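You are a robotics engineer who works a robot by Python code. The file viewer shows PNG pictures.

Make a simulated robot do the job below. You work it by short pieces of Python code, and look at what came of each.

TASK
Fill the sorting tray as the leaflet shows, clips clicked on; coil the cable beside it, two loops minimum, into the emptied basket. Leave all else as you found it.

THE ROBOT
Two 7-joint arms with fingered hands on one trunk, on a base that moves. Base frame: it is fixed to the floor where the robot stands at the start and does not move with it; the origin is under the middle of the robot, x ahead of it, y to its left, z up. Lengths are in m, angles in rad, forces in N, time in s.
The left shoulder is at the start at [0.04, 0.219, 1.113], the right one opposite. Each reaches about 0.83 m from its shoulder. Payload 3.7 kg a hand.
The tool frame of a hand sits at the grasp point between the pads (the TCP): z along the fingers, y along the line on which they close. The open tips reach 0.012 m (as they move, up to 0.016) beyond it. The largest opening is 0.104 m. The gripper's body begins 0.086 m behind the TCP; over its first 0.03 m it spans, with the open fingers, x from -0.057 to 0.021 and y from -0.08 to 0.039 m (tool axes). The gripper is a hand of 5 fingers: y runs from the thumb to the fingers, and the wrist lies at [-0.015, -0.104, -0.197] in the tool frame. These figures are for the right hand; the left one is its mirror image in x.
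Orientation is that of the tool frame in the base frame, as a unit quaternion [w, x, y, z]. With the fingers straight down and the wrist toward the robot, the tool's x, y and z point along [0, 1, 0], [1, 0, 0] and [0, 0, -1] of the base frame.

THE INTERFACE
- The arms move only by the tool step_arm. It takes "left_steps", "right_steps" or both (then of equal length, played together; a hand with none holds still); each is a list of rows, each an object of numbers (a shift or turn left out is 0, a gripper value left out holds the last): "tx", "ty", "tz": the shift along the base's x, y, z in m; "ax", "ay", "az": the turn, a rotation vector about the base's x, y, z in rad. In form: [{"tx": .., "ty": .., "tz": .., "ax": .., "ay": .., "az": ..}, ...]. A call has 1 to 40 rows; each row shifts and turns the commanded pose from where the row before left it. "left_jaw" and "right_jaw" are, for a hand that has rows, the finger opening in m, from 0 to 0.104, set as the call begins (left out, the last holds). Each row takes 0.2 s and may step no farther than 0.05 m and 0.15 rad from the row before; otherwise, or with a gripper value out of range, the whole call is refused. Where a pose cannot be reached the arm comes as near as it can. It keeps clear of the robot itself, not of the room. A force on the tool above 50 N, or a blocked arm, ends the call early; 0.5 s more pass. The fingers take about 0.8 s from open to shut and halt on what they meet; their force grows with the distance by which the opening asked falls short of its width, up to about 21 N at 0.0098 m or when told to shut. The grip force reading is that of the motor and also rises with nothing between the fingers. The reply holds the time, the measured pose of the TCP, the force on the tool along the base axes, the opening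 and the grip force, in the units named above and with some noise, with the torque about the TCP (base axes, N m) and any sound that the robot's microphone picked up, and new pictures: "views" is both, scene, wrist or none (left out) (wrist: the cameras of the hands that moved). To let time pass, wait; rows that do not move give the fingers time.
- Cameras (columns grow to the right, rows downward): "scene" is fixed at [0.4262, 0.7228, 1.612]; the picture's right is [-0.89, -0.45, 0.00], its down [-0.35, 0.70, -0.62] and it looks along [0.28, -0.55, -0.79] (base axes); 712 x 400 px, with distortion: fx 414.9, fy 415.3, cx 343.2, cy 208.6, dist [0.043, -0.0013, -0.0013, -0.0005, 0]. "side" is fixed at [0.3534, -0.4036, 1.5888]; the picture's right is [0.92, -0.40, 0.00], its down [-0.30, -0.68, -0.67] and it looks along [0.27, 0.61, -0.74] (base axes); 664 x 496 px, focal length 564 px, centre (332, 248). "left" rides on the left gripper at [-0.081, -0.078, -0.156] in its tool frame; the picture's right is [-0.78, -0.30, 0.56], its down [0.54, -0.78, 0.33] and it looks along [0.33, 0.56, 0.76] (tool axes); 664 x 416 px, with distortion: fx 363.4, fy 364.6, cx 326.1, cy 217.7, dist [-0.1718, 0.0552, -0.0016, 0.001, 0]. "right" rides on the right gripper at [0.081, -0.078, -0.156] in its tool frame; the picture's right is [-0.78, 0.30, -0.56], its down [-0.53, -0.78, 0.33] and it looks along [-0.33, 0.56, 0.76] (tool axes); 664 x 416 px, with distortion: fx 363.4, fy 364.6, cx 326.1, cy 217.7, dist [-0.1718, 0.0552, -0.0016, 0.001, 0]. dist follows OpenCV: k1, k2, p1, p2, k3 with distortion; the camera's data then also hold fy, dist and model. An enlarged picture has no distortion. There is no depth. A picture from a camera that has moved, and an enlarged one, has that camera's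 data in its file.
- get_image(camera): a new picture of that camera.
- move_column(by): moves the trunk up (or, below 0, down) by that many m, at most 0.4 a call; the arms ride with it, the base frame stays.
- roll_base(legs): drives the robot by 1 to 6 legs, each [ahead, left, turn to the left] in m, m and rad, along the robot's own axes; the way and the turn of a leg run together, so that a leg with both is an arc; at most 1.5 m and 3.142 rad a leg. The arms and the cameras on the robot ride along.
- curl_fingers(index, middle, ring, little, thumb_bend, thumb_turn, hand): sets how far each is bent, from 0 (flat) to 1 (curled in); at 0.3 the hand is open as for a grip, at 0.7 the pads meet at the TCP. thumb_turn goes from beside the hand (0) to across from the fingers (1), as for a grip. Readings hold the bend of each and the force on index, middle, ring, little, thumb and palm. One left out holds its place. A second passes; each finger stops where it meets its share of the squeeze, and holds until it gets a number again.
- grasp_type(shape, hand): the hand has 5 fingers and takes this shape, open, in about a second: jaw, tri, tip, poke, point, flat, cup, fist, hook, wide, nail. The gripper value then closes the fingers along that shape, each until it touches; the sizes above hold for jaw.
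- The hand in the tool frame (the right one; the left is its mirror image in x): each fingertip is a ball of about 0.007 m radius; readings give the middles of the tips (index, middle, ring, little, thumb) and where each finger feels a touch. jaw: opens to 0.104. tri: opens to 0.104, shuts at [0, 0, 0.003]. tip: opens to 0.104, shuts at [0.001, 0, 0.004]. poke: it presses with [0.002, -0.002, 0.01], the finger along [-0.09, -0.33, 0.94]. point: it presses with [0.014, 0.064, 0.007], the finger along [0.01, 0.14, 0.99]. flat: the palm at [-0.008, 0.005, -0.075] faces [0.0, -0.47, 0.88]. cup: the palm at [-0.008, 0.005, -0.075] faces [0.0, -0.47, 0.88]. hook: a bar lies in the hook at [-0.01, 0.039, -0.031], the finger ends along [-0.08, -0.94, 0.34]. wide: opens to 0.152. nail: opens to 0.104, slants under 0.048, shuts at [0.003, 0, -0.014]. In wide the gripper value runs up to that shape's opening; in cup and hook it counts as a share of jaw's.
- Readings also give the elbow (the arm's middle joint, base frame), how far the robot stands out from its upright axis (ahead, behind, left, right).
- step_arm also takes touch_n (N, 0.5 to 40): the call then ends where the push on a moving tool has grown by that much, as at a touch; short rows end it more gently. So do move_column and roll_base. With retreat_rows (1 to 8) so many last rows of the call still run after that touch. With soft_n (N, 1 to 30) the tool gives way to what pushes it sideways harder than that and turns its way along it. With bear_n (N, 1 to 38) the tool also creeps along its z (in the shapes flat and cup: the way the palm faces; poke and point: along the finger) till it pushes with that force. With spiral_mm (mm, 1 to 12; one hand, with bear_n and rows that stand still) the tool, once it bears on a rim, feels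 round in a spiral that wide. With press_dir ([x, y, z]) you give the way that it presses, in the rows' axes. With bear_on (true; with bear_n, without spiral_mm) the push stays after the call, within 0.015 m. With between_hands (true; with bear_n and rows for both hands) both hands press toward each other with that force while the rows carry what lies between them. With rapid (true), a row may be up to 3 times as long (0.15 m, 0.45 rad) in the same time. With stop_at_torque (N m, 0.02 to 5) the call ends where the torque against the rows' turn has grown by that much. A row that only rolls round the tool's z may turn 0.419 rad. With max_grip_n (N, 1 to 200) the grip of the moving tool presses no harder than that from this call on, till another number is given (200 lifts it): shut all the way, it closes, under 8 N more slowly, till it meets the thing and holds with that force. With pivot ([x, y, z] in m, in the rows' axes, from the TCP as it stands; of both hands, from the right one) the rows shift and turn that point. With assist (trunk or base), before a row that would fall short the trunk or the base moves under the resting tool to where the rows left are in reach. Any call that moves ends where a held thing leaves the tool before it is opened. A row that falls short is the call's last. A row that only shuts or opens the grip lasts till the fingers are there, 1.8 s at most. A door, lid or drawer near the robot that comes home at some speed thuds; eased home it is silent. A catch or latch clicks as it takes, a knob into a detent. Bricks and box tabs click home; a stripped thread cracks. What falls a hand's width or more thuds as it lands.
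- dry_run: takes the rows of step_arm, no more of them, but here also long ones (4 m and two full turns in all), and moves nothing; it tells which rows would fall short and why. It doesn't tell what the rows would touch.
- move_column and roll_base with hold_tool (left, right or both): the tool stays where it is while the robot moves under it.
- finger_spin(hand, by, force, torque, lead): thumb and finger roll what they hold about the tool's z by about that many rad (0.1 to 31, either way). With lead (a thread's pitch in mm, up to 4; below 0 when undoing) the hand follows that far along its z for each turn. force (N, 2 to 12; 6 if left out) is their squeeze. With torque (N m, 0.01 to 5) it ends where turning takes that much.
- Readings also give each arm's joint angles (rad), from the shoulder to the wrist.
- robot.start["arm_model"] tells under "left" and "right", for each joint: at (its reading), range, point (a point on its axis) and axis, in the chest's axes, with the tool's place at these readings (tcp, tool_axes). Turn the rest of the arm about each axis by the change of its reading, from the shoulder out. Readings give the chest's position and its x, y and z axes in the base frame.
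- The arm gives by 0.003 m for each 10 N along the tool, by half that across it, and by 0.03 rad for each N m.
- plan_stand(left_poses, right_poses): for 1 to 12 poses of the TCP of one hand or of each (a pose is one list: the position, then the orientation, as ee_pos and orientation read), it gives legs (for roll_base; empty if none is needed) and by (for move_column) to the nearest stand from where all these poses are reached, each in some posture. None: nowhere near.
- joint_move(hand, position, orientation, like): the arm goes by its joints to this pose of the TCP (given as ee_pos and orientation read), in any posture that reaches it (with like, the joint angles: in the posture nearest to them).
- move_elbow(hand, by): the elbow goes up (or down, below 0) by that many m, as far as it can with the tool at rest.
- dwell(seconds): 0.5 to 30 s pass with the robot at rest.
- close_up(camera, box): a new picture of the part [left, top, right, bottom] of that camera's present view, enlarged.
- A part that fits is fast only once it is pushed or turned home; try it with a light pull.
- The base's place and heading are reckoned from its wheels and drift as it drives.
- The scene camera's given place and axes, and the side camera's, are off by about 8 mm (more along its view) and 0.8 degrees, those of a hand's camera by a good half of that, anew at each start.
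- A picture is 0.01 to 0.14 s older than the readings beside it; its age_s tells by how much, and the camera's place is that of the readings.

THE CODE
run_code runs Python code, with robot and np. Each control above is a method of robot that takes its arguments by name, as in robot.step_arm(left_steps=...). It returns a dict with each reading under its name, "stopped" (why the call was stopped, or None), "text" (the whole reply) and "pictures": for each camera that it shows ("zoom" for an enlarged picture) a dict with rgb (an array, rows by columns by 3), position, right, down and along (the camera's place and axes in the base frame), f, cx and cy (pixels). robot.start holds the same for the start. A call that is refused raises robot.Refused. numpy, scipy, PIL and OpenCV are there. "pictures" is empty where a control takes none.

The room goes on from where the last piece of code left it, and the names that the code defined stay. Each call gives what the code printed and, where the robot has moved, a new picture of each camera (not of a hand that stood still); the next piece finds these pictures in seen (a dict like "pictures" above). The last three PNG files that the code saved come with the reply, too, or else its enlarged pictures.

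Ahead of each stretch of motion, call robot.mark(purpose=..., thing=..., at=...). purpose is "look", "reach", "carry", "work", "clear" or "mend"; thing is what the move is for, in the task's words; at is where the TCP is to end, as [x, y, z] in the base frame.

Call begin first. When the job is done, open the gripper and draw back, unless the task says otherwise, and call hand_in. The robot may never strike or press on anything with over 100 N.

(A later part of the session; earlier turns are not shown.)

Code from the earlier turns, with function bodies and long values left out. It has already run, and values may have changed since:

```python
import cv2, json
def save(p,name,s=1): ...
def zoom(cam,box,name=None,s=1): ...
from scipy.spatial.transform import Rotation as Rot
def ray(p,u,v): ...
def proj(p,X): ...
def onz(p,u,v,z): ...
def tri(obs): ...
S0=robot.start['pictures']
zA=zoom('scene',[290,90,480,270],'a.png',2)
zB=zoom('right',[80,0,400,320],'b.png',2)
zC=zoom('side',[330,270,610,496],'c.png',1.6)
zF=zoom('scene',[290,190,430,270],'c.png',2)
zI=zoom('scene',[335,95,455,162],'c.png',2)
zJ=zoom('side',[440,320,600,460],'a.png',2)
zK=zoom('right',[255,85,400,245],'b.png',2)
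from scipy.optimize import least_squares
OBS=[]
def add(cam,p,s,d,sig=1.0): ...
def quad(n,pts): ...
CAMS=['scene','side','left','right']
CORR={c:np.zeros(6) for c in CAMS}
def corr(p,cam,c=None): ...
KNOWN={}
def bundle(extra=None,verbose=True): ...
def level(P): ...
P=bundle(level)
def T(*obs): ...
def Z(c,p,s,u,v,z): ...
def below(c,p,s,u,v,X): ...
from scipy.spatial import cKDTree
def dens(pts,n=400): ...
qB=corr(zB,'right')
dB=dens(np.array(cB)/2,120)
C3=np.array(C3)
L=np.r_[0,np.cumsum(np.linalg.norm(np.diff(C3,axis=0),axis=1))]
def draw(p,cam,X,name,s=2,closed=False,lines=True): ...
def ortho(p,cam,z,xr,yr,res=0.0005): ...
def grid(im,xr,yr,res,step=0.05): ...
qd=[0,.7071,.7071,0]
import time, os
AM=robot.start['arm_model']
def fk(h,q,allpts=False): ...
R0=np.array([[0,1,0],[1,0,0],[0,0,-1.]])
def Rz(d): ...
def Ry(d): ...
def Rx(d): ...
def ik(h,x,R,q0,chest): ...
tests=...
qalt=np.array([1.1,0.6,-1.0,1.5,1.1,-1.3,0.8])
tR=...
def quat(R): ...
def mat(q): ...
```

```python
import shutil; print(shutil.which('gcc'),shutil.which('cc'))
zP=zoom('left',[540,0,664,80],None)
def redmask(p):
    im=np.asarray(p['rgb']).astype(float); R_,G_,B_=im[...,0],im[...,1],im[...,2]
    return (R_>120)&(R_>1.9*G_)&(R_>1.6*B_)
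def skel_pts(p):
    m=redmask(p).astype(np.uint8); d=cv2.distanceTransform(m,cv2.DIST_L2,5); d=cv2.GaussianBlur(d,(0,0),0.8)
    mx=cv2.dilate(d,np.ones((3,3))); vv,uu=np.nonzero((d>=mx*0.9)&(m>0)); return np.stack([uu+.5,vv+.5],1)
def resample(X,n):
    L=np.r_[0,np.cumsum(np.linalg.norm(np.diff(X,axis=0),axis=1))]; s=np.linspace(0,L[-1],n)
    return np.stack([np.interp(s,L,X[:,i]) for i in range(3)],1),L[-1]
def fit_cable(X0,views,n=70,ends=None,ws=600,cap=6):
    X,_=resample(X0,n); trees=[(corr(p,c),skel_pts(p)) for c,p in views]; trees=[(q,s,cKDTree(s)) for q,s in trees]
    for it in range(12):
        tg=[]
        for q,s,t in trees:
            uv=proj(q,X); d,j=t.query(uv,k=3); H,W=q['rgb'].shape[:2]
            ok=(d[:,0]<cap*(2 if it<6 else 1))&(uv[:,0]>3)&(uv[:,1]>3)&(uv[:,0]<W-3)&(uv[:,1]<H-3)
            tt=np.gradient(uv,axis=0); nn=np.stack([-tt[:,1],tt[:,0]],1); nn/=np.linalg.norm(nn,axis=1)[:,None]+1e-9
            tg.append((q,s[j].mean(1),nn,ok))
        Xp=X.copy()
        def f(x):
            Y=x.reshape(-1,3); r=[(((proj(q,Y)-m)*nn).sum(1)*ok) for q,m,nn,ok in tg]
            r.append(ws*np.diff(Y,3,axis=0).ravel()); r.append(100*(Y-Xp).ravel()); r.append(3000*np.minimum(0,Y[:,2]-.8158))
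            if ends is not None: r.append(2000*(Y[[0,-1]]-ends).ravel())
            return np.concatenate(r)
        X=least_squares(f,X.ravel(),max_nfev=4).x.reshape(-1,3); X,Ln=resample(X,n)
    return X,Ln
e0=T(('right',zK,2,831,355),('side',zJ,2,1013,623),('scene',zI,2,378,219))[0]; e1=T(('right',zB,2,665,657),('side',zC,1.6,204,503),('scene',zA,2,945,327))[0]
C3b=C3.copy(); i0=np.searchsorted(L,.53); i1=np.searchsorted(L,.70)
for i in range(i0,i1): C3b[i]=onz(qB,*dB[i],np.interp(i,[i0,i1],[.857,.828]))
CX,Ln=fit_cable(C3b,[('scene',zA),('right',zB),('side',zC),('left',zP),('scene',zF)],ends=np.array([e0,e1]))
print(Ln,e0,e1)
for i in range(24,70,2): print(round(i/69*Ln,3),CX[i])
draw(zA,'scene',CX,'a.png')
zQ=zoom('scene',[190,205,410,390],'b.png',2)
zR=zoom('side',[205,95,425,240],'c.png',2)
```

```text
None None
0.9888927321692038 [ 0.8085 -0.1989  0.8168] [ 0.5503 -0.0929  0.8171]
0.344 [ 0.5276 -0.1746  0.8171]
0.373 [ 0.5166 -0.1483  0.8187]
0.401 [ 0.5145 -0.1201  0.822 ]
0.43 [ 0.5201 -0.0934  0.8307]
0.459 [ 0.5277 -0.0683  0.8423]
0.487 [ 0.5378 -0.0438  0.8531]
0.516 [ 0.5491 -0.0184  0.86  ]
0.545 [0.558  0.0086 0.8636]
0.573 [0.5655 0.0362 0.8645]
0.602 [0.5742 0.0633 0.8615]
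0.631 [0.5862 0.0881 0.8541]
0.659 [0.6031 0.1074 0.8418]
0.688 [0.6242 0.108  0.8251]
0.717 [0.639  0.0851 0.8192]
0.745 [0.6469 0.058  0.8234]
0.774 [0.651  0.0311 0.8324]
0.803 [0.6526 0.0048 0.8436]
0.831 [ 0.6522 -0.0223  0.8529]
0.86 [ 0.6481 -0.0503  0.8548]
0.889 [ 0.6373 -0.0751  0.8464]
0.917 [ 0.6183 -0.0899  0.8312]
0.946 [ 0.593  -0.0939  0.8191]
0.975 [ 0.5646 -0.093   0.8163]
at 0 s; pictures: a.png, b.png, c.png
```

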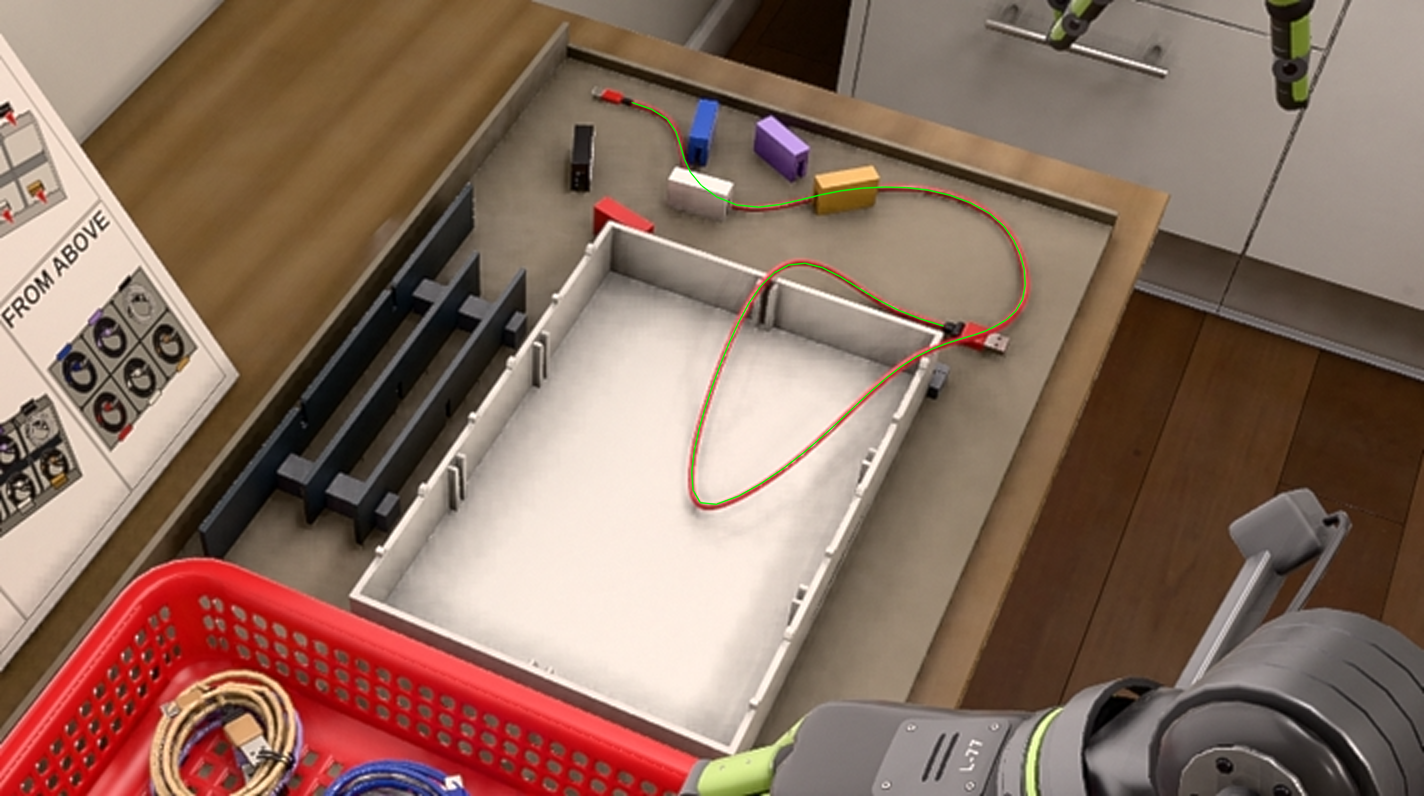

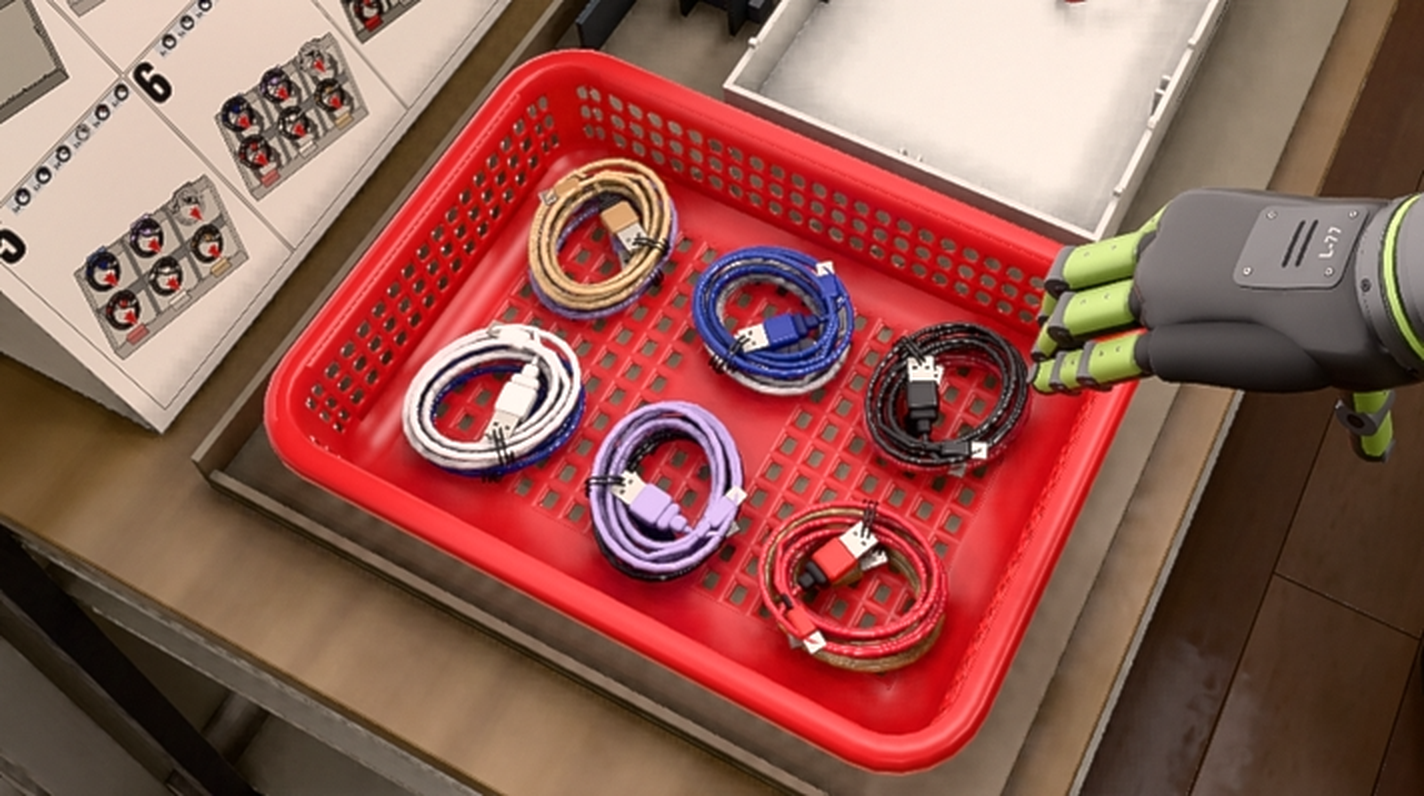

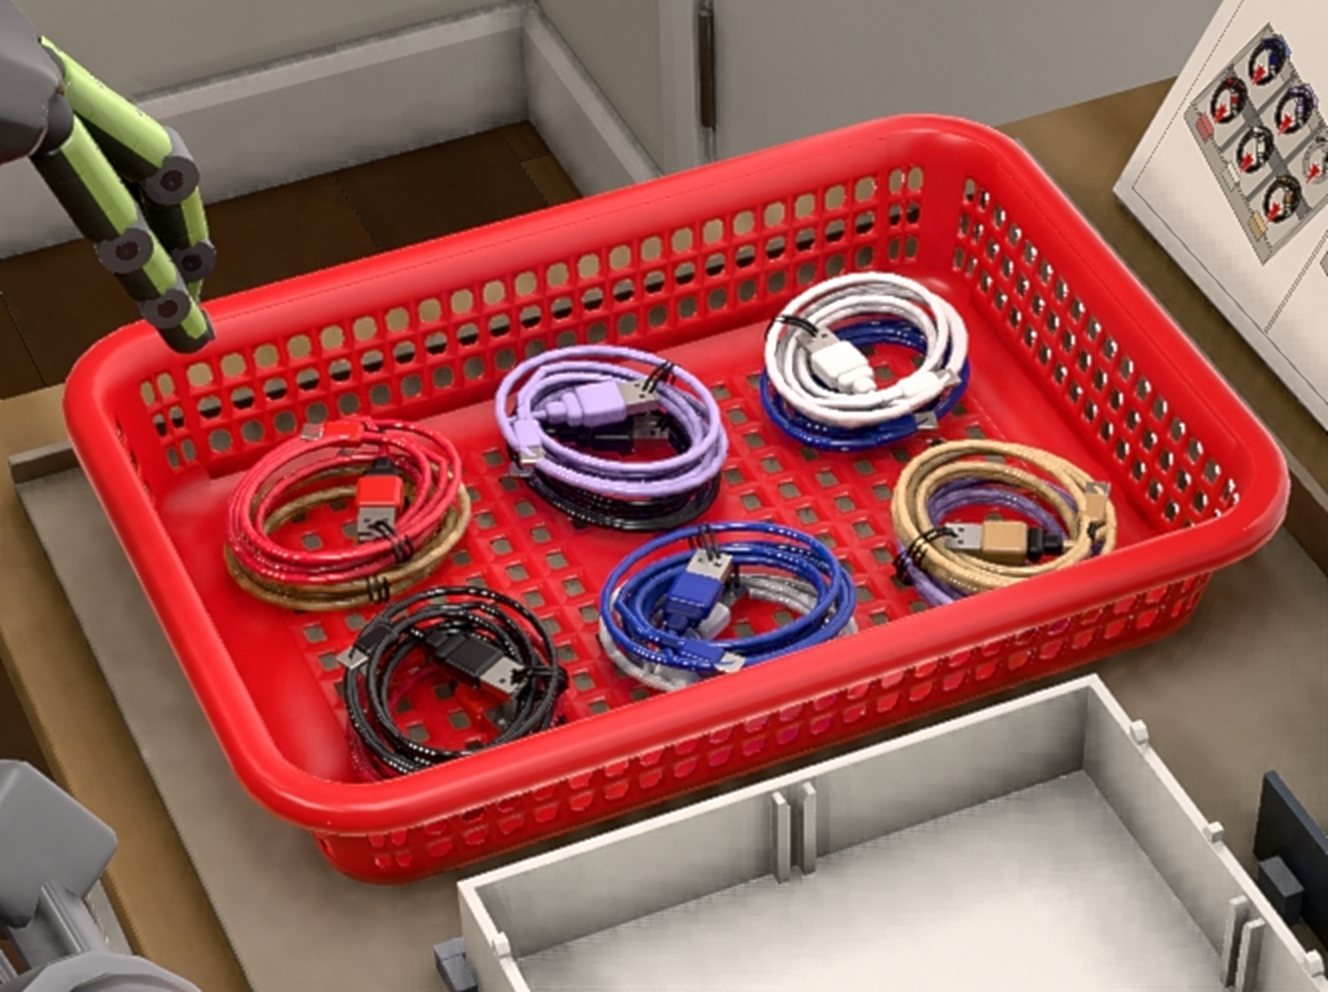

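```python
sC=np.linspace(0,Ln,len(CX))
def shoot(x0,t0,m0,n0,wE,Ls,n=60):
    # EI=1; m total moment, n internal force
    h=Ls/n; x=x0.copy(); t=t0/np.linalg.norm(t0); m=m0.copy(); nn=n0.copy(); out=[x.copy()]
    for i in range(n):
        tm=t+0.5*h*np.cross(m,t); tm/=np.linalg.norm(tm); nm=nn+np.array([0,0,wE*h/2]); mm=m-0.5*h*np.cross(t,nn)
        x=x+h*tm; t=t+h*np.cross(mm,tm); t/=np.linalg.norm(t); m=m-h*np.cross(tm,nm); nn=nn+np.array([0,0,wE*h]); out.append(x.copy())
    return np.array(out)
def fitspan(X,s,a,b,Lg=None):
    ss=np.linspace(a,b,21); Y=np.stack([np.interp(ss,s,X[:,i]) for i in range(3)],1)
    t0=Y[1]-Y[0]; t0/=np.linalg.norm(t0)
    def f(p):
        wE=p[12]*1e4 if Lg is None else 1/Lg**3
        return np.r_[(shoot(Y[0]+p[:3]*.01,t0+p[3:6],p[6:9]*10,p[9:12]*100,wE,b-a,40)[::2]-Y).ravel()*1000,p[3:6]@t0,p[9:12]*.01]
    r=least_squares(f,np.r_[np.zeros(12),.3]); p=r.x
    return dict(rms=round(np.sqrt((r.fun**2).mean()),3),wE=round(p[12]*1e4),twist=round(p[6:9]@t0*10,1),n0=p[9:12]*100)
for a,b in [(.50,.705),(.34,.485),(.72,.85),(.865,.97)]:
    print(a,b,fitspan(CX,sC,a,b))
    for Lg in (.04,.05,.06,.08,.1): print('    ',Lg,fitspan(CX,sC,a,b,Lg))
```

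```text
0.5 0.705 {'rms': np.float64(0.319), 'wE': -2547, 'twist': np.float64(0.4), 'n0': array([143.5887, 763.0602, 185.7406])}
     0.04 {'rms': np.float64(1.281), 'wE': 3000, 'twist': np.float64(-39.1), 'n0': array([  -75.7172,  -165.3085, -1162.4214])}
     0.05 {'rms': np.float64(0.671), 'wE': 3000, 'twist': np.float64(-29.4), 'n0': array([  96.6714,  304.0097, -593.908 ])}
     0.06 {'rms': np.float64(0.491), 'wE': 3000, 'twist': np.float64(-21.9), 'n0': array([ 138.1502,  476.2863, -341.7928])}
     0.08 {'rms': np.float64(0.389), 'wE': 3000, 'twist': np.float64(-14.5), 'n0': array([ 153.3134,  596.2038, -143.3541])}
     0.1 {'rms': np.float64(0.363), 'wE': 3000, 'twist': np.float64(-11.6), 'n0': array([154.9256, 635.2421, -73.1598])}
0.34 0.485 {'rms': np.float64(0.074), 'wE': -3275, 'twist': np.float64(-55.0), 'n0': array([-146.4189, -230.8511,  585.1664])}
     0.04 {'rms': np.float64(0.373), 'wE': 3000, 'twist': np.float64(44.7), 'n0': array([  428.3006,   486.2649, -1259.2493])}
     0.05 {'rms': np.float64(0.206), 'wE': 3000, 'twist': np.float64(4.1), 'n0': array([ 160.7212,   67.7146, -548.7578])}
     0.06 {'rms': np.float64(0.156), 'wE': 3000, 'twist': np.float64(-16.8), 'n0': array([  47.3772,  -46.1447, -192.9647])}
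     0.08 {'rms': np.float64(0.119), 'wE': 3000, 'twist': np.float64(-31.4), 'n0': array([ -29.2385, -117.8594,   80.1467])}
     0.1 {'rms': np.float64(0.107), 'wE': 3000, 'twist': np.float64(-36.1), 'n0': array([ -53.7181, -140.5608,  175.0448])}
0.72 0.85 {'rms': np.float64(0.041), 'wE': 2280, 'twist': np.float64(-12.4), 'n0': array([  0.2646, -90.8432, 110.2825])}
     0.04 {'rms': np.float64(0.324), 'wE': 3000, 'twist': np.float64(42.6), 'n0': array([  185.4098, -3534.3017,   363.8639])}
     0.05 {'rms': np.float64(0.158), 'wE': 3000, 'twist': np.float64(17.4), 'n0': array([   99.5659, -1740.4894,   262.3743])}
     0.06 {'rms': np.float64(0.079), 'wE': 3000, 'twist': np.float64(-0.9), 'n0': array([  44.1664, -756.1316,  171.2808])}
     0.08 {'rms': np.float64(0.042), 'wE': 3000, 'twist': np.float64(-13.7), 'n0': array([ -5.6086,  -8.8748, 104.8295])}
     0.1 {'rms': np.float64(0.058), 'wE': 3000, 'twist': np.float64(-17.1), 'n0': array([-21.6128, 204.7756,  96.8329])}
0.865 0.97 {'rms': np.float64(0.115), 'wE': 4640, 'twist': np.float64(25.4), 'n0': array([ 962.1341,  694.6777, -361.4165])}
     0.04 {'rms': np.float64(0.129), 'wE': 3000, 'twist': np.float64(148.8), 'n0': array([ 3678.1946,  2379.9795, -1286.3012])}
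     0.05 {'rms': np.float64(0.115), 'wE': 3000, 'twist': np.float64(64.0), 'n0': array([1791.1743, 1217.2218, -658.7195])}
     0.06 {'rms': np.float64(0.115), 'wE': 3000, 'twist': np.float64(25.3), 'n0': array([ 960.07  ,  693.3751, -360.5635])}
     0.08 {'rms': np.float64(0.115), 'wE': 3000, 'twist': np.float64(-0.7), 'n0': array([ 407.9947,  346.0944, -133.7829])}
     0.1 {'rms': np.float64(0.116), 'wE': 3000, 'twist': np.float64(-9.4), 'n0': array([222.4367, 229.8452, -54.6328])}
at 0 s; pictures: none, as the robot has not moved
```

```python
ST=dict(robot.start)
LOG=[]
def upd(r,show=True,h=None):
    for k,v in r.items():
        if k!='pictures': ST[k]=v
    LOG.append({k:v for k,v in r.items() if k!='pictures'})
    if show:
        for hh in ([h] if h else ['left','right']):
            Rm=mat(r[hh+'_orientation'])@R0.T
            print(hh,'t',r['clock'],'pos',r[hh+'_ee_pos'],'rpy',np.round(Rot.from_matrix(Rm).as_euler('xyz',degrees=True),1),'F',r[hh+'_force'],'M',r[hh+'_moment'],'gap',r[hh+'_finger_gap'],'g',r[hh+'_grasp_force'],r[hh+'_finger forces'],'q',np.round(r[hh+'_joint angles'],2))
        if r.get('stopped'): print('STOPPED',r['stopped'])
        for ln in r['text'].split('\n'):
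            if not ln.startswith(('left_','right_','clock','trunk travel','robot x','stands out','chest')): print('  |',ln)
    return r
robot.mark(purpose='reach',thing='the cable beside the tray',at=[0.64,0.066,1.034])
r=upd(robot.roll_base(legs=[[0.165,0.17,0.0]]))
print(r['text'])
```

```text
left t 2.4 pos [0.6218, 0.5546, 0.9907] rpy [-0.1  0.1 -0.1] F [0.2, 0.2, 0.0] M [0.02, -0.04, -0.01] gap 0.1035 g 0.0 [0.0, 0.1, 0.0, 0.0, 0.1, 0.0] q [ 0.63  1.14 -0.11  1.99  1.13 -1.64  0.43]
right t 2.4 pos [0.641, 0.0646, 1.0342] rpy [-0.   0.2 -0.2] F [0.2, 0.2, 0.8] M [-0.01, -0.01, 0.01] gap 0.1036 g 0.0 [0.0, 0.0, 0.1, 0.0, 0.0, 0.0] q [ 1.54  0.6  -1.11  2.   -2.06  1.82 -1.93]
clock: 2.4
left_ee_pos: [0.6218, 0.5546, 0.9907]
left_orientation: [0.0, 0.708, 0.707, -0.001]
left_force: [0.2, 0.2, 0.0]
left_moment: [0.02, -0.04, -0.01]
left_finger_gap: 0.1035
left_grasp_force: 0.0
left_shape: jaw
left_bend: [0.3, 0.3, 0.3, 0.3, 0.3, 0.97]
left_finger forces: [0.0, 0.1, 0.0, 0.0, 0.1, 0.0]
left_fingertips: [[-0.0061, 0.0579, 0.0025], [0.0104, 0.0591, 0.0039], [0.0279, 0.0598, 0.0001], [0.0429, 0.057, -0.0188], [-0.0001, -0.059, 0.0021]]
left_joint angles: [0.634, 1.136, -0.113, 1.991, 1.126, -1.637, 0.428]
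left_elbow: [0.3024, 0.6731, 1.0169]
right_ee_pos: [0.641, 0.0646, 1.0342]
right_orientation: [-0.001, 0.708, 0.706, -0.001]
right_force: [0.2, 0.2, 0.8]
right_moment: [-0.01, -0.01, 0.01]
right_finger_gap: 0.1036
right_grasp_force: 0.0
right_shape: jaw
right_bend: [0.3, 0.3, 0.3, 0.3, 0.3, 0.97]
right_finger forces: [0.0, 0.0, 0.1, 0.0, 0.0, 0.0]
right_fingertips: [[0.0065, 0.0582, 0.0031], [-0.0116, 0.0593, 0.0039], [-0.0276, 0.0592, -0.0004], [-0.0429, 0.0568, -0.0191], [-0.0007, -0.0594, 0.0021]]
right_joint angles: [1.541, 0.597, -1.114, 2.002, -2.061, 1.817, -1.929]
right_elbow: [0.4774, -0.2148, 1.116]
trunk travel left (down, up): [-0.35, 0.121]
robot x, y, heading: [0.1695, 0.1676, -0.0]
stands out: [0.551, 0.374, 0.583, 0.454]
chest position: [0.1691, 0.1707, 1.1109]
chest axes: [[1.0, -0.002, -0.0017], [0.002, 1.0, -0.0012], [0.0017, 0.0012, 1.0]]
at 2 s; pictures: scene, right, left, side
```

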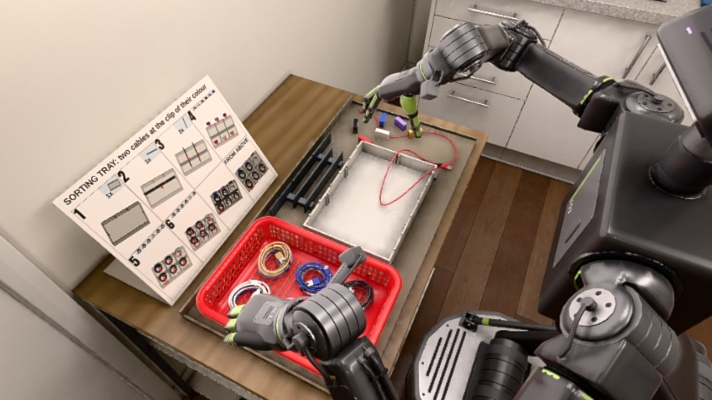

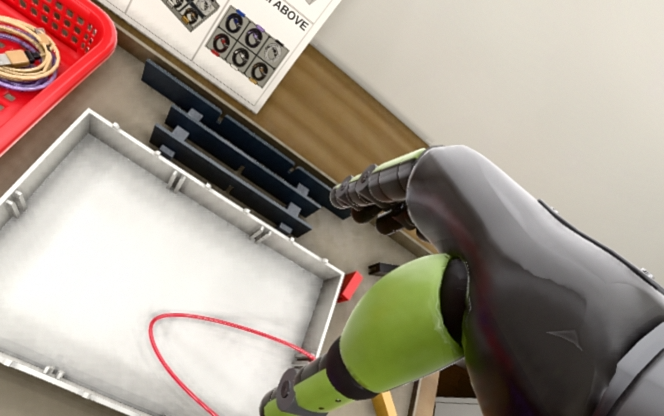

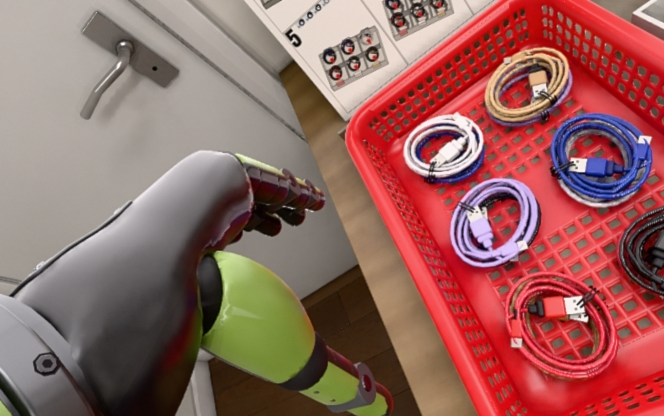

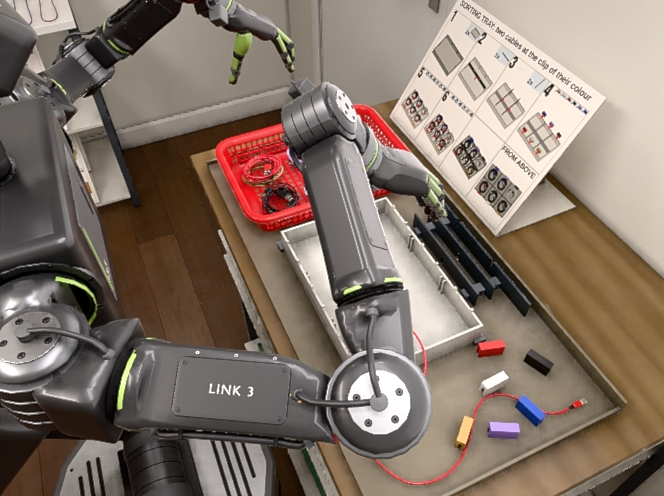

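```python
z_r1=zoom('right',[0,40,380,290],'a.png',2)
z_r2=zoom('right',[0,180,380,416],'b.png',2)
z_l1=zoom('left',[380,0,664,230],'c.png',2)
z_l2=zoom('left',[380,170,664,416])
for z in (z_r1,z_r2,z_l1): print(z['position'],z['along'])
```

```text
[0.5636 0.1451 1.1891] [ 0.554  -0.337  -0.7612]
[0.5636 0.1451 1.1891] [ 0.554  -0.337  -0.7612]
[0.5439 0.4744 1.1442] [ 0.5554  0.3299 -0.7633]
at 2 s; pictures: a.png, b.png, c.png
```

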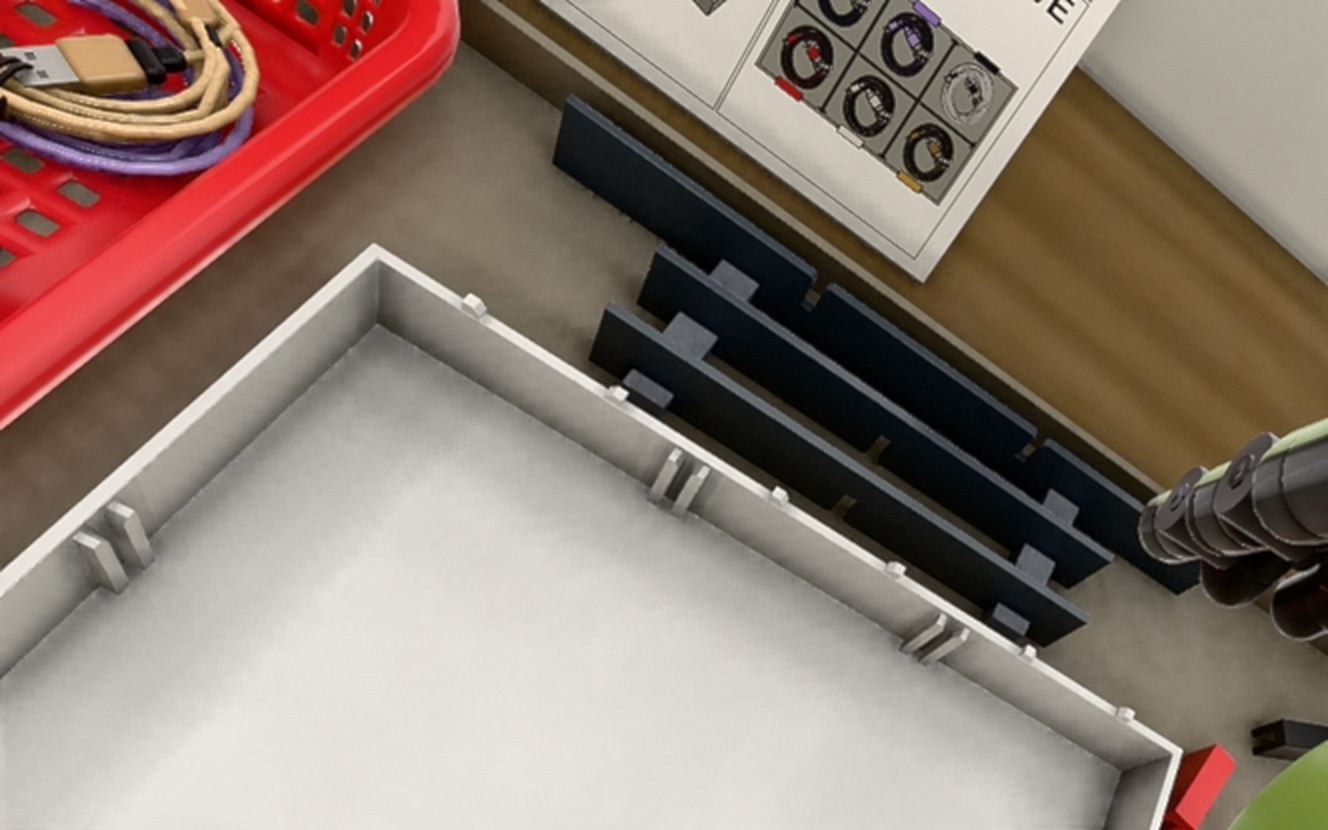

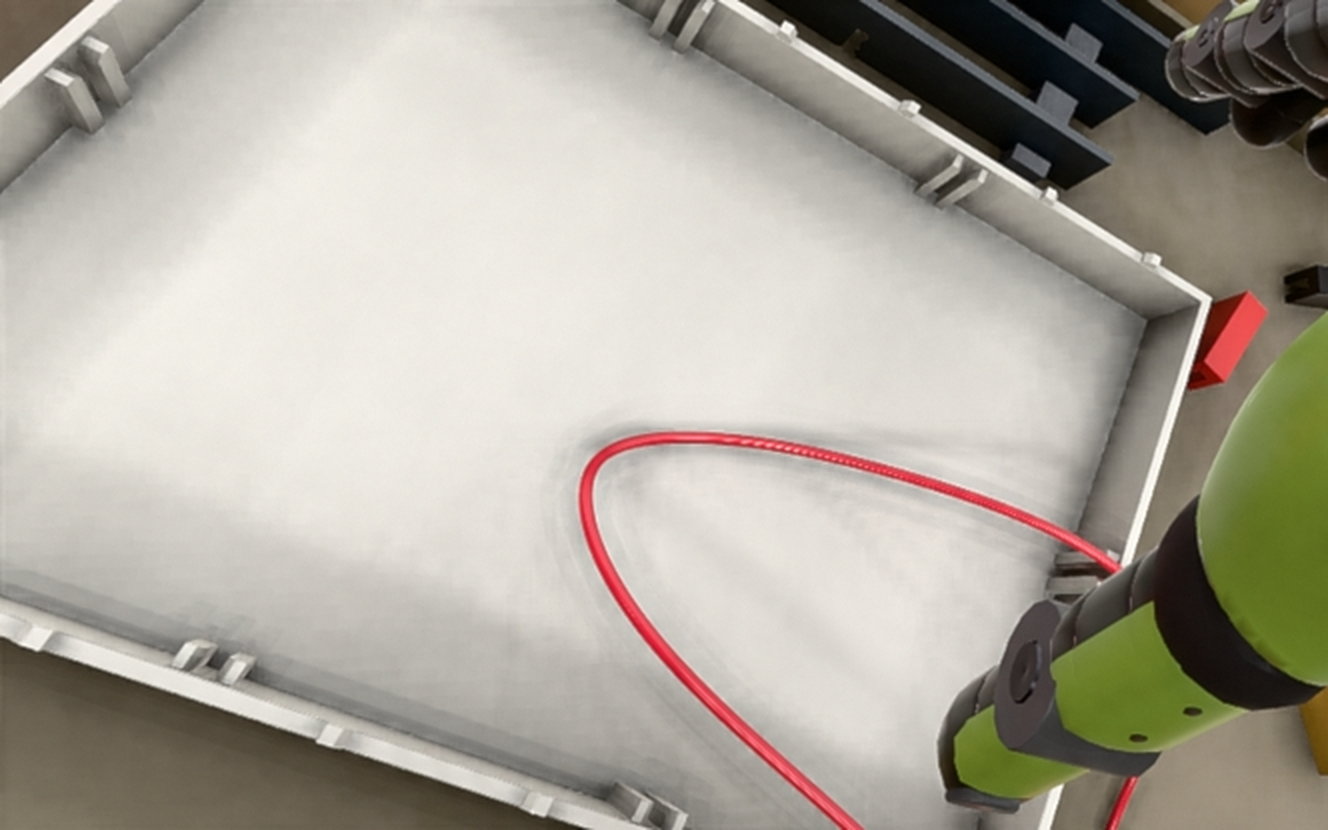

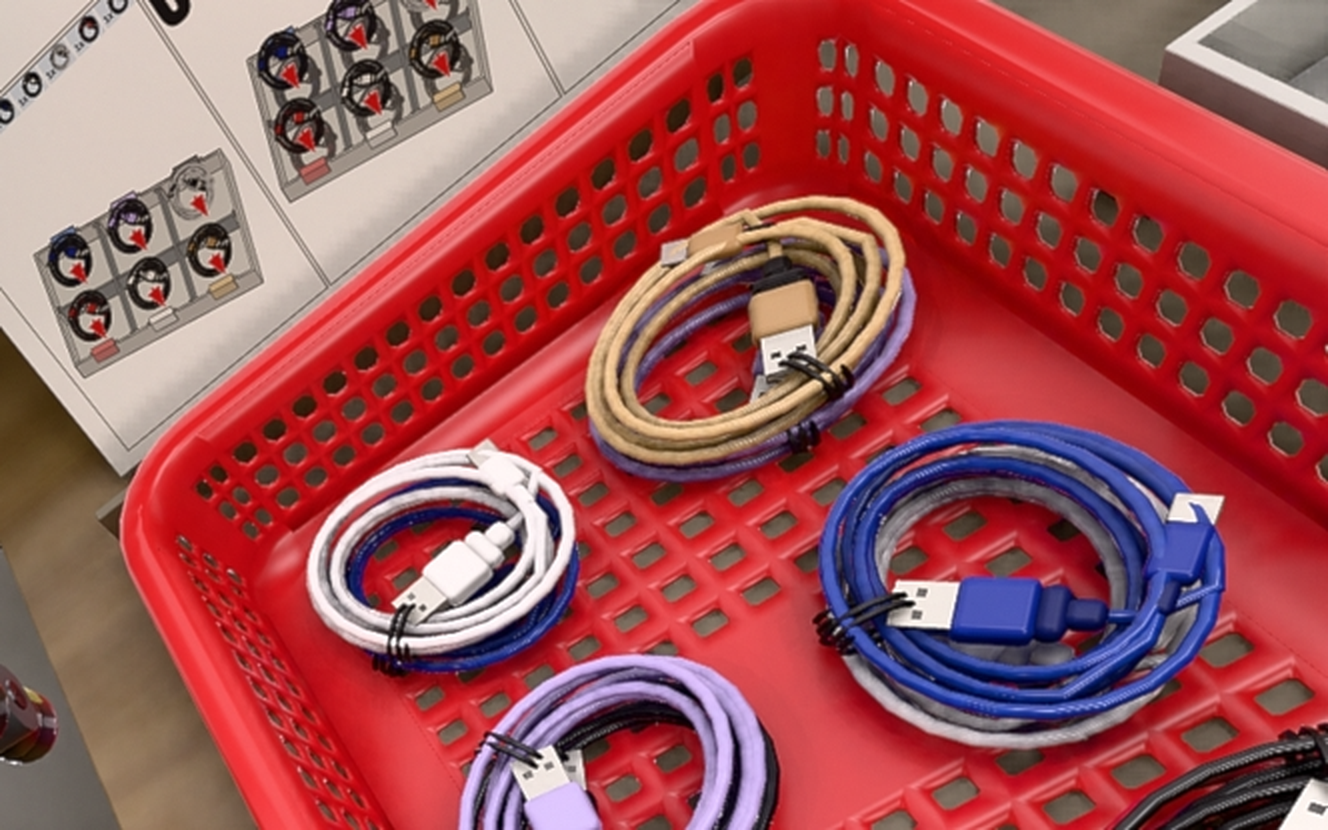

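```python
rs=[robot.get_image(camera='right') for i in range(6)]
print(rs[0].keys()); print(rs[0]['text'])
for r in rs: print(r['pictures']['right']['position'],r['pictures']['right']['along'],r['pictures']['right']['right'],r.get('right_ee_pos'))
print(seen['right']['position'],seen['right']['along'])
def resid(p,cam,s,d):
    q=corr(p,cam)
    for k,(u,v) in d.items(): print(k,np.round((onz(q,u/s,v/s,P[k][2])-P[k])*1000,1),end='; ')
    print()
d1=dict(FL=(374,243),FR=(1183,751),f1=(473,300),f2=(618,390),f3=(780,493),f4=(897,566),f5=(1029,650),f6=(1125,712),lgL=(569,96),s2L=(661,246),s1L=(610,305),s2R=(1111,558),s1R=(1086,621),redB=(1218,744),redC=(1236,766),blackA=(1285,719))
d2=dict(FR=(1213,297),f4=(911,104),f5=(1050,193),f6=(1151,258),redB=(1249,292),redC=(1268,314),redD=(1225,381),n2=(36,640),n3=(330,738),n4=(537,805))
resid(z_r1,'right',2,d1); resid(z_r2,'right',2,d2); resid(z_l1,'left',2,dict(FL=(1166,48)))
```

```text
dict_keys(['stopped', 'text', 'taken', 'pictures'])
taken
[0.5636 0.1451 1.1891] [ 0.554  -0.337  -0.7612] [ 0.295  -0.7756  0.5581] None
[0.5636 0.1451 1.1891] [ 0.554  -0.337  -0.7612] [ 0.295  -0.7756  0.5581] None
[0.5636 0.1451 1.1891] [ 0.554  -0.337  -0.7612] [ 0.295  -0.7756  0.5581] None
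[0.5636 0.1451 1.1891] [ 0.554  -0.337  -0.7612] [ 0.295  -0.7756  0.5581] None
[0.5636 0.1451 1.1891] [ 0.554  -0.337  -0.7612] [ 0.295  -0.7756  0.5581] None
[0.5636 0.1451 1.1891] [ 0.554  -0.337  -0.7612] [ 0.295  -0.7756  0.5581] None
[0.5636 0.1451 1.1891] [ 0.554  -0.337  -0.7612]
FL [ 0.7 -3.4  0. ]; FR [ 0.3 -2.8  0. ]; f1 [ 1.  -3.3  0. ]; f2 [ 1.4 -2.3  0. ]; f3 [ 1.  -3.2  0. ]; f4 [ 1.1 -1.9  0. ]; f5 [ 0.5 -2.   0. ]; f6 [ 0.1 -1.1  0. ]; lgL [ 1.3 -3.1  0. ]; s2L [ 1.9 -3.1  0. ]; s1L [ 1.1 -3.5  0. ]; s2R [ 0.3 -2.3  0. ]; s1R [-1. -2.  0.]; redB [-0.  -2.8  0. ]; redC [-1.  -3.2  0. ]; blackA [ 0.5 -3.6  0. ]; 
FR [ 1.1 -3.   0. ]; f4 [ 1.1 -1.8  0. ]; f5 [ 0.3 -2.   0. ]; f6 [-0.  -1.1  0. ]; redB [-0.2 -3.   0. ]; redC [-0.7 -3.3  0. ]; redD [ 0.8 -2.9  0. ]; n2 [ 0.8 -3.   0. ]; n3 [ 0.4 -2.1  0. ]; n4 [ 1.  -1.2  0. ]; 
FL [-0.1 -3.8  0. ];
at 2 s; pictures: none, as the robot has not moved
```

```python
add('right',z_r1,2,{k:v for k,v in d1.items()}); add('right',z_r2,2,d2); add('left',z_l1,2,dict(FL=(1166,48)))
OBS=[(o[0],o[1],o[2],o[3],o[4],1.5 if (len(o[0])==2 and o[0][0] in 'fn') else 0.6) for o in OBS]
PRE={(c,tuple(np.round(S0[c]['position'],4))) for c in ('left','right')}
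def key(c,p): return (c,tuple(np.round(p['position'],4)))
ODO=np.zeros(3); PN={}
def corr(p,cam,c=None,odo=None,pn=None):
    c=CORR[cam] if c is None else c; odo=ODO if odo is None else odo
    k=key(cam,p); pn=PN.get(k) if pn is None else pn
    R=np.stack([p['right'],p['down'],p['along']],1); u,_,vt=np.linalg.svd(R); R=u@vt
    pos=np.array(p['position'],float)
    if pn is not None:
        piv=pos+0.19*R[:,2]; dR=Rot.from_rotvec(pn[3:]).as_matrix(); pos=piv+dR@(pos-piv)+pn[:3]; R=dR@R
    pos=pos+R@c[:3]; R=R@Rot.from_rotvec(c[3:]).as_matrix()
    if k in PRE or cam in ('scene','side'):
        dR=Rot.from_rotvec([0,0,odo[2]]).as_matrix(); piv=np.array([.165,.17,0]); pos=piv+dR@(pos-piv)+[odo[0],odo[1],0]; R=dR@R
    q=dict(p); q['position']=pos; q['right'],q['down'],q['along']=R.T
    return q
def bundle(extra=None,verbose=True):
    global ODO
    from scipy.sparse import lil_matrix
    names=sorted({o[0] for o in OBS}); idx={n:i for i,n in enumerate(names)}
    X0=[P[n] if n in P else tri([(corr(o[2],o[1]),o[3],o[4]) for o in OBS if o[0]==n])[0] for n in names]
    groups={}
    for o in OBS: groups.setdefault(id(o[2]),[]).append(o)
    keys=sorted({key(o[1],o[2]) for o in OBS if o[1] in ('left','right')}); ki={k:i for i,k in enumerate(keys)}
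    n0=27; n1=n0+6*len(keys)
    sig={'scene':[.005,.005,.008]+[.009]*3,'side':[.005,.005,.008]+[.009]*3,'left':[.003,.003,.004]+[.005]*3,'right':[.003,.003,.004]+[.005]*3}
    G=[(g[0][2],g[0][1],[idx[o[0]] for o in g],np.array([[o[3],o[4]] for o in g]),np.array([[o[5]] for o in g]),ki.get(key(g[0][1],g[0][2]))) for g in groups.values()]
    lab=[(o[0],o[1]) for g in groups.values() for o in g]
    def f(x,split=False):
        C={c:x[6*i:6*i+6] for i,c in enumerate(CAMS)}; odo=x[24:27]; pn=x[n0:n1].reshape(-1,6); X=x[n1:].reshape(-1,3); r=[]
        for p,c,ii,uv,sg,k in G:
            r.append(((proj(corr(p,c,C[c],odo,None if k is None else pn[k]),X[ii])-uv)/sg).ravel())
        if split: return np.concatenate(r).reshape(-1,2)
        for c in CAMS: r.append(C[c]/np.array(sig[c]))
        r.append(odo/[.004,.004,.006]); r.append((pn/([.0005]*3+[.0015]*3)).ravel())
        for n,(Xk,s) in KNOWN.items():
            if n in idx: r.append((X[idx[n]]-Xk)/s)
        if extra: r.append(np.array(extra({n:X[i] for n,i in idx.items()})))
        return np.concatenate(r)
    x0=np.concatenate([CORR[c] for c in CAMS]+[ODO]+[PN.get(k,np.zeros(6)) for k in keys]+X0)
    s=least_squares(f,x0,loss='soft_l1',f_scale=2.0,x_scale=0.001,max_nfev=15)
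    for i,c in enumerate(CAMS): CORR[c]=s.x[6*i:6*i+6]
    ODO=s.x[24:27]
    for k,i in ki.items(): PN[k]=s.x[n0+6*i:n0+6*i+6]
    Pn={n:s.x[n1:].reshape(-1,3)[i] for n,i in idx.items()}
    cov=np.linalg.inv(s.jac.T@s.jac); sd=np.sqrt(np.diag(cov))
    res=f(s.x,True)
    if verbose:
        print('rms',np.sqrt((res**2).mean()))
        for e,l in zip(res,lab):
            if np.linalg.norm(e)>3: print('big',l,e)
        for i,c in enumerate(CAMS): print(c,CORR[c],'sd',sd[6*i:6*i+6])
        print('odo',ODO)
        for n in ['FL','FR','NL','NR']: print(n,Pn[n],sd[n1+3*idx[n]:n1+3*idx[n]+3])
    return Pn
P=bundle(level)
CX,Ln=fit_cable(CX+[.0006,-.0028,0],[('scene',zA),('right',zB),('side',zC),('left',zP),('scene',zF),('right',z_r2)],ends=np.array([T(('right',zK,2,831,355),('side',zJ,2,1013,623),('scene',zI,2,378,219))[0],T(('right',zB,2,665,657),('side',zC,1.6,204,503),('scene',zA,2,945,327))[0]]))
tC=np.gradient(CX,axis=0); tC/=np.linalg.norm(tC,axis=1)[:,None]
for i in range(58,70): print(round(i/69*Ln,3),CX[i],round(np.degrees(np.arctan2(tC[i,1],tC[i,0]))%360),round(np.degrees(np.arcsin(tC[i,2]))))
```

```text
rms 0.5544044528257394
scene [ 0.0027  0.0015 -0.0097  0.0059  0.0002 -0.0056] sd [0.0035 0.0029 0.0053 0.0021 0.0026 0.0026]
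side [-0.0046  0.0023  0.0055 -0.0072 -0.002   0.0082] sd [0.0034 0.003  0.005  0.0023 0.003  0.0027]
left [-0.0008 -0.0014 -0.0028  0.007  -0.0061  0.0012] sd [0.0023 0.0023 0.0029 0.0036 0.0042 0.0035]
right [ 0.0002 -0.0011  0.0057 -0.0043 -0.0043 -0.0027] sd [0.0022 0.0022 0.0029 0.0029 0.0027 0.0027]
odo [ 0.0002 -0.0015 -0.0024]
FL [0.7527 0.2672 0.8546] [0.0028 0.0024 0.0037]
FR [ 0.7544 -0.0493  0.8547] [0.003  0.0034 0.0037]
NL [0.5406 0.2653 0.8546] [0.0024 0.0023 0.0037]
NR [ 0.543  -0.0512  0.8548] [0.0026 0.0033 0.0037]
0.83 [ 0.652  -0.0248  0.853 ] 265 13
0.845 [ 0.6504 -0.0388  0.8553] 261 4
0.859 [ 0.6476 -0.0528  0.8551] 255 -7
0.873 [ 0.6432 -0.066   0.852 ] 246 -18
0.887 [ 0.6368 -0.0774  0.8463] 233 -28
0.902 [ 0.6283 -0.0862  0.8389] 218 -33
0.916 [ 0.618  -0.0921  0.831 ] 202 -32
0.93 [ 0.6059 -0.095   0.8239] 188 -25
0.945 [ 0.5925 -0.0956  0.8191] 181 -14
0.959 [ 0.5784 -0.0952  0.8168] 178 -5
0.973 [ 0.5641 -0.0948  0.8164] 179 1
0.988 [ 0.5498 -0.0945  0.8173] 179 4
at 2 s; pictures: none, as the robot has not moved
```

```python
chest=np.array(ST['chest position'])
Rg=Rz(100)@R0; pg=np.array([0.612,-0.10,0.97])
q,e,el=ik('right',pg,Rg,qalt,chest); print(q,e,el)
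robot.mark(purpose='reach',thing='the cable beside the tray',at=[0.615,-0.093,0.829])
r=upd(robot.grasp_type(shape='tri',hand='right'),h='right'); print(r['right_fingertips'],r['right_bend'])
r=upd(robot.joint_move(hand='right',position=pg.tolist(),orientation=quat(Rg),like=q.tolist()),h='right'); print(r['chest position'])
```

```text
[ 1.4322  1.0363 -1.1921  1.5394  2.1013 -1.6002 -1.1751] 6.818061811386028e-17 [ 0.3842 -0.3132  1.0941]
right t 3.3 pos [0.641, 0.0646, 1.0342] rpy [-0.   0.2 -0.2] F [-1.4, 0.4, 0.5] M [0.01, -0.03, 0.02] gap 0.1021 g 0.1 [0.0, 0.0, 0.0, 0.1, 0.0, 0.1] q [ 1.54  0.6  -1.11  2.   -2.06  1.82 -1.93]
[[0.0091, 0.0575, 0.0022], [-0.0092, 0.0591, 0.0039], [-0.0252, -0.0068, -0.0515], [-0.0365, -0.0085, -0.0546], [-0.0007, -0.0594, 0.0021]] [0.31, 0.3, 0.92, 0.92, 0.3, 0.97]
right t 9.2 pos [0.6127, -0.1004, 0.9691] rpy [  0.2  -0.2 100.2] F [-0.8, 0.2, -0.1] M [0.0, 0.01, -0.01] gap 0.1021 g 0.0 [0.0, 0.0, 0.0, 0.0, 0.0, 0.1] q [ 1.38  1.02 -1.11  1.53  2.07 -1.63 -1.17]
[0.17, 0.1699, 1.1111]
at 9 s; pictures: scene, right, side
```

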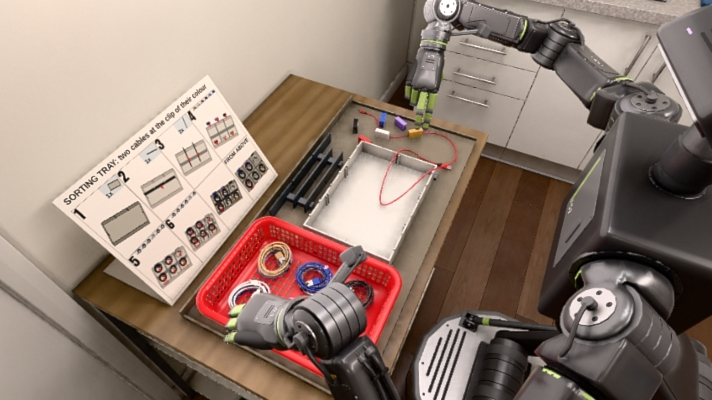

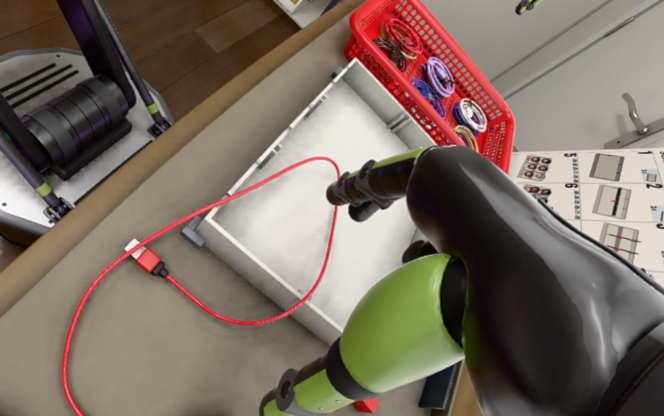

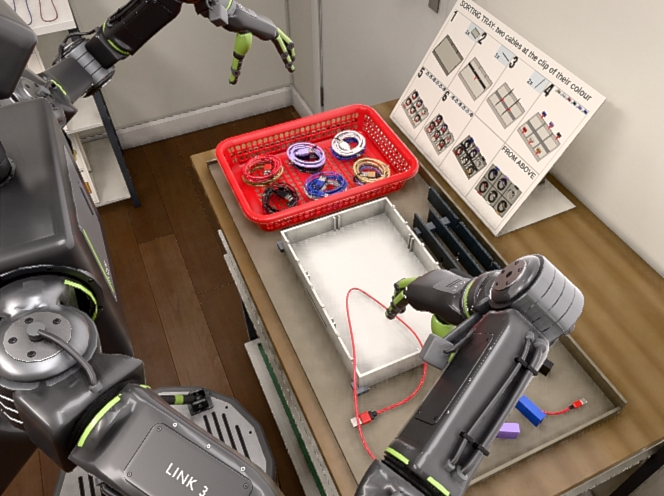

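```python
z_r3=zoom('right',[110,40,450,280],'a.png',2)
z_r4=zoom('right',[110,190,470,416],'b.png',2)
z_s1=zoom('scene',[385,60,465,140],'c.png',2)
```

```text
at 9 s; pictures: a.png, b.png, c.png
```

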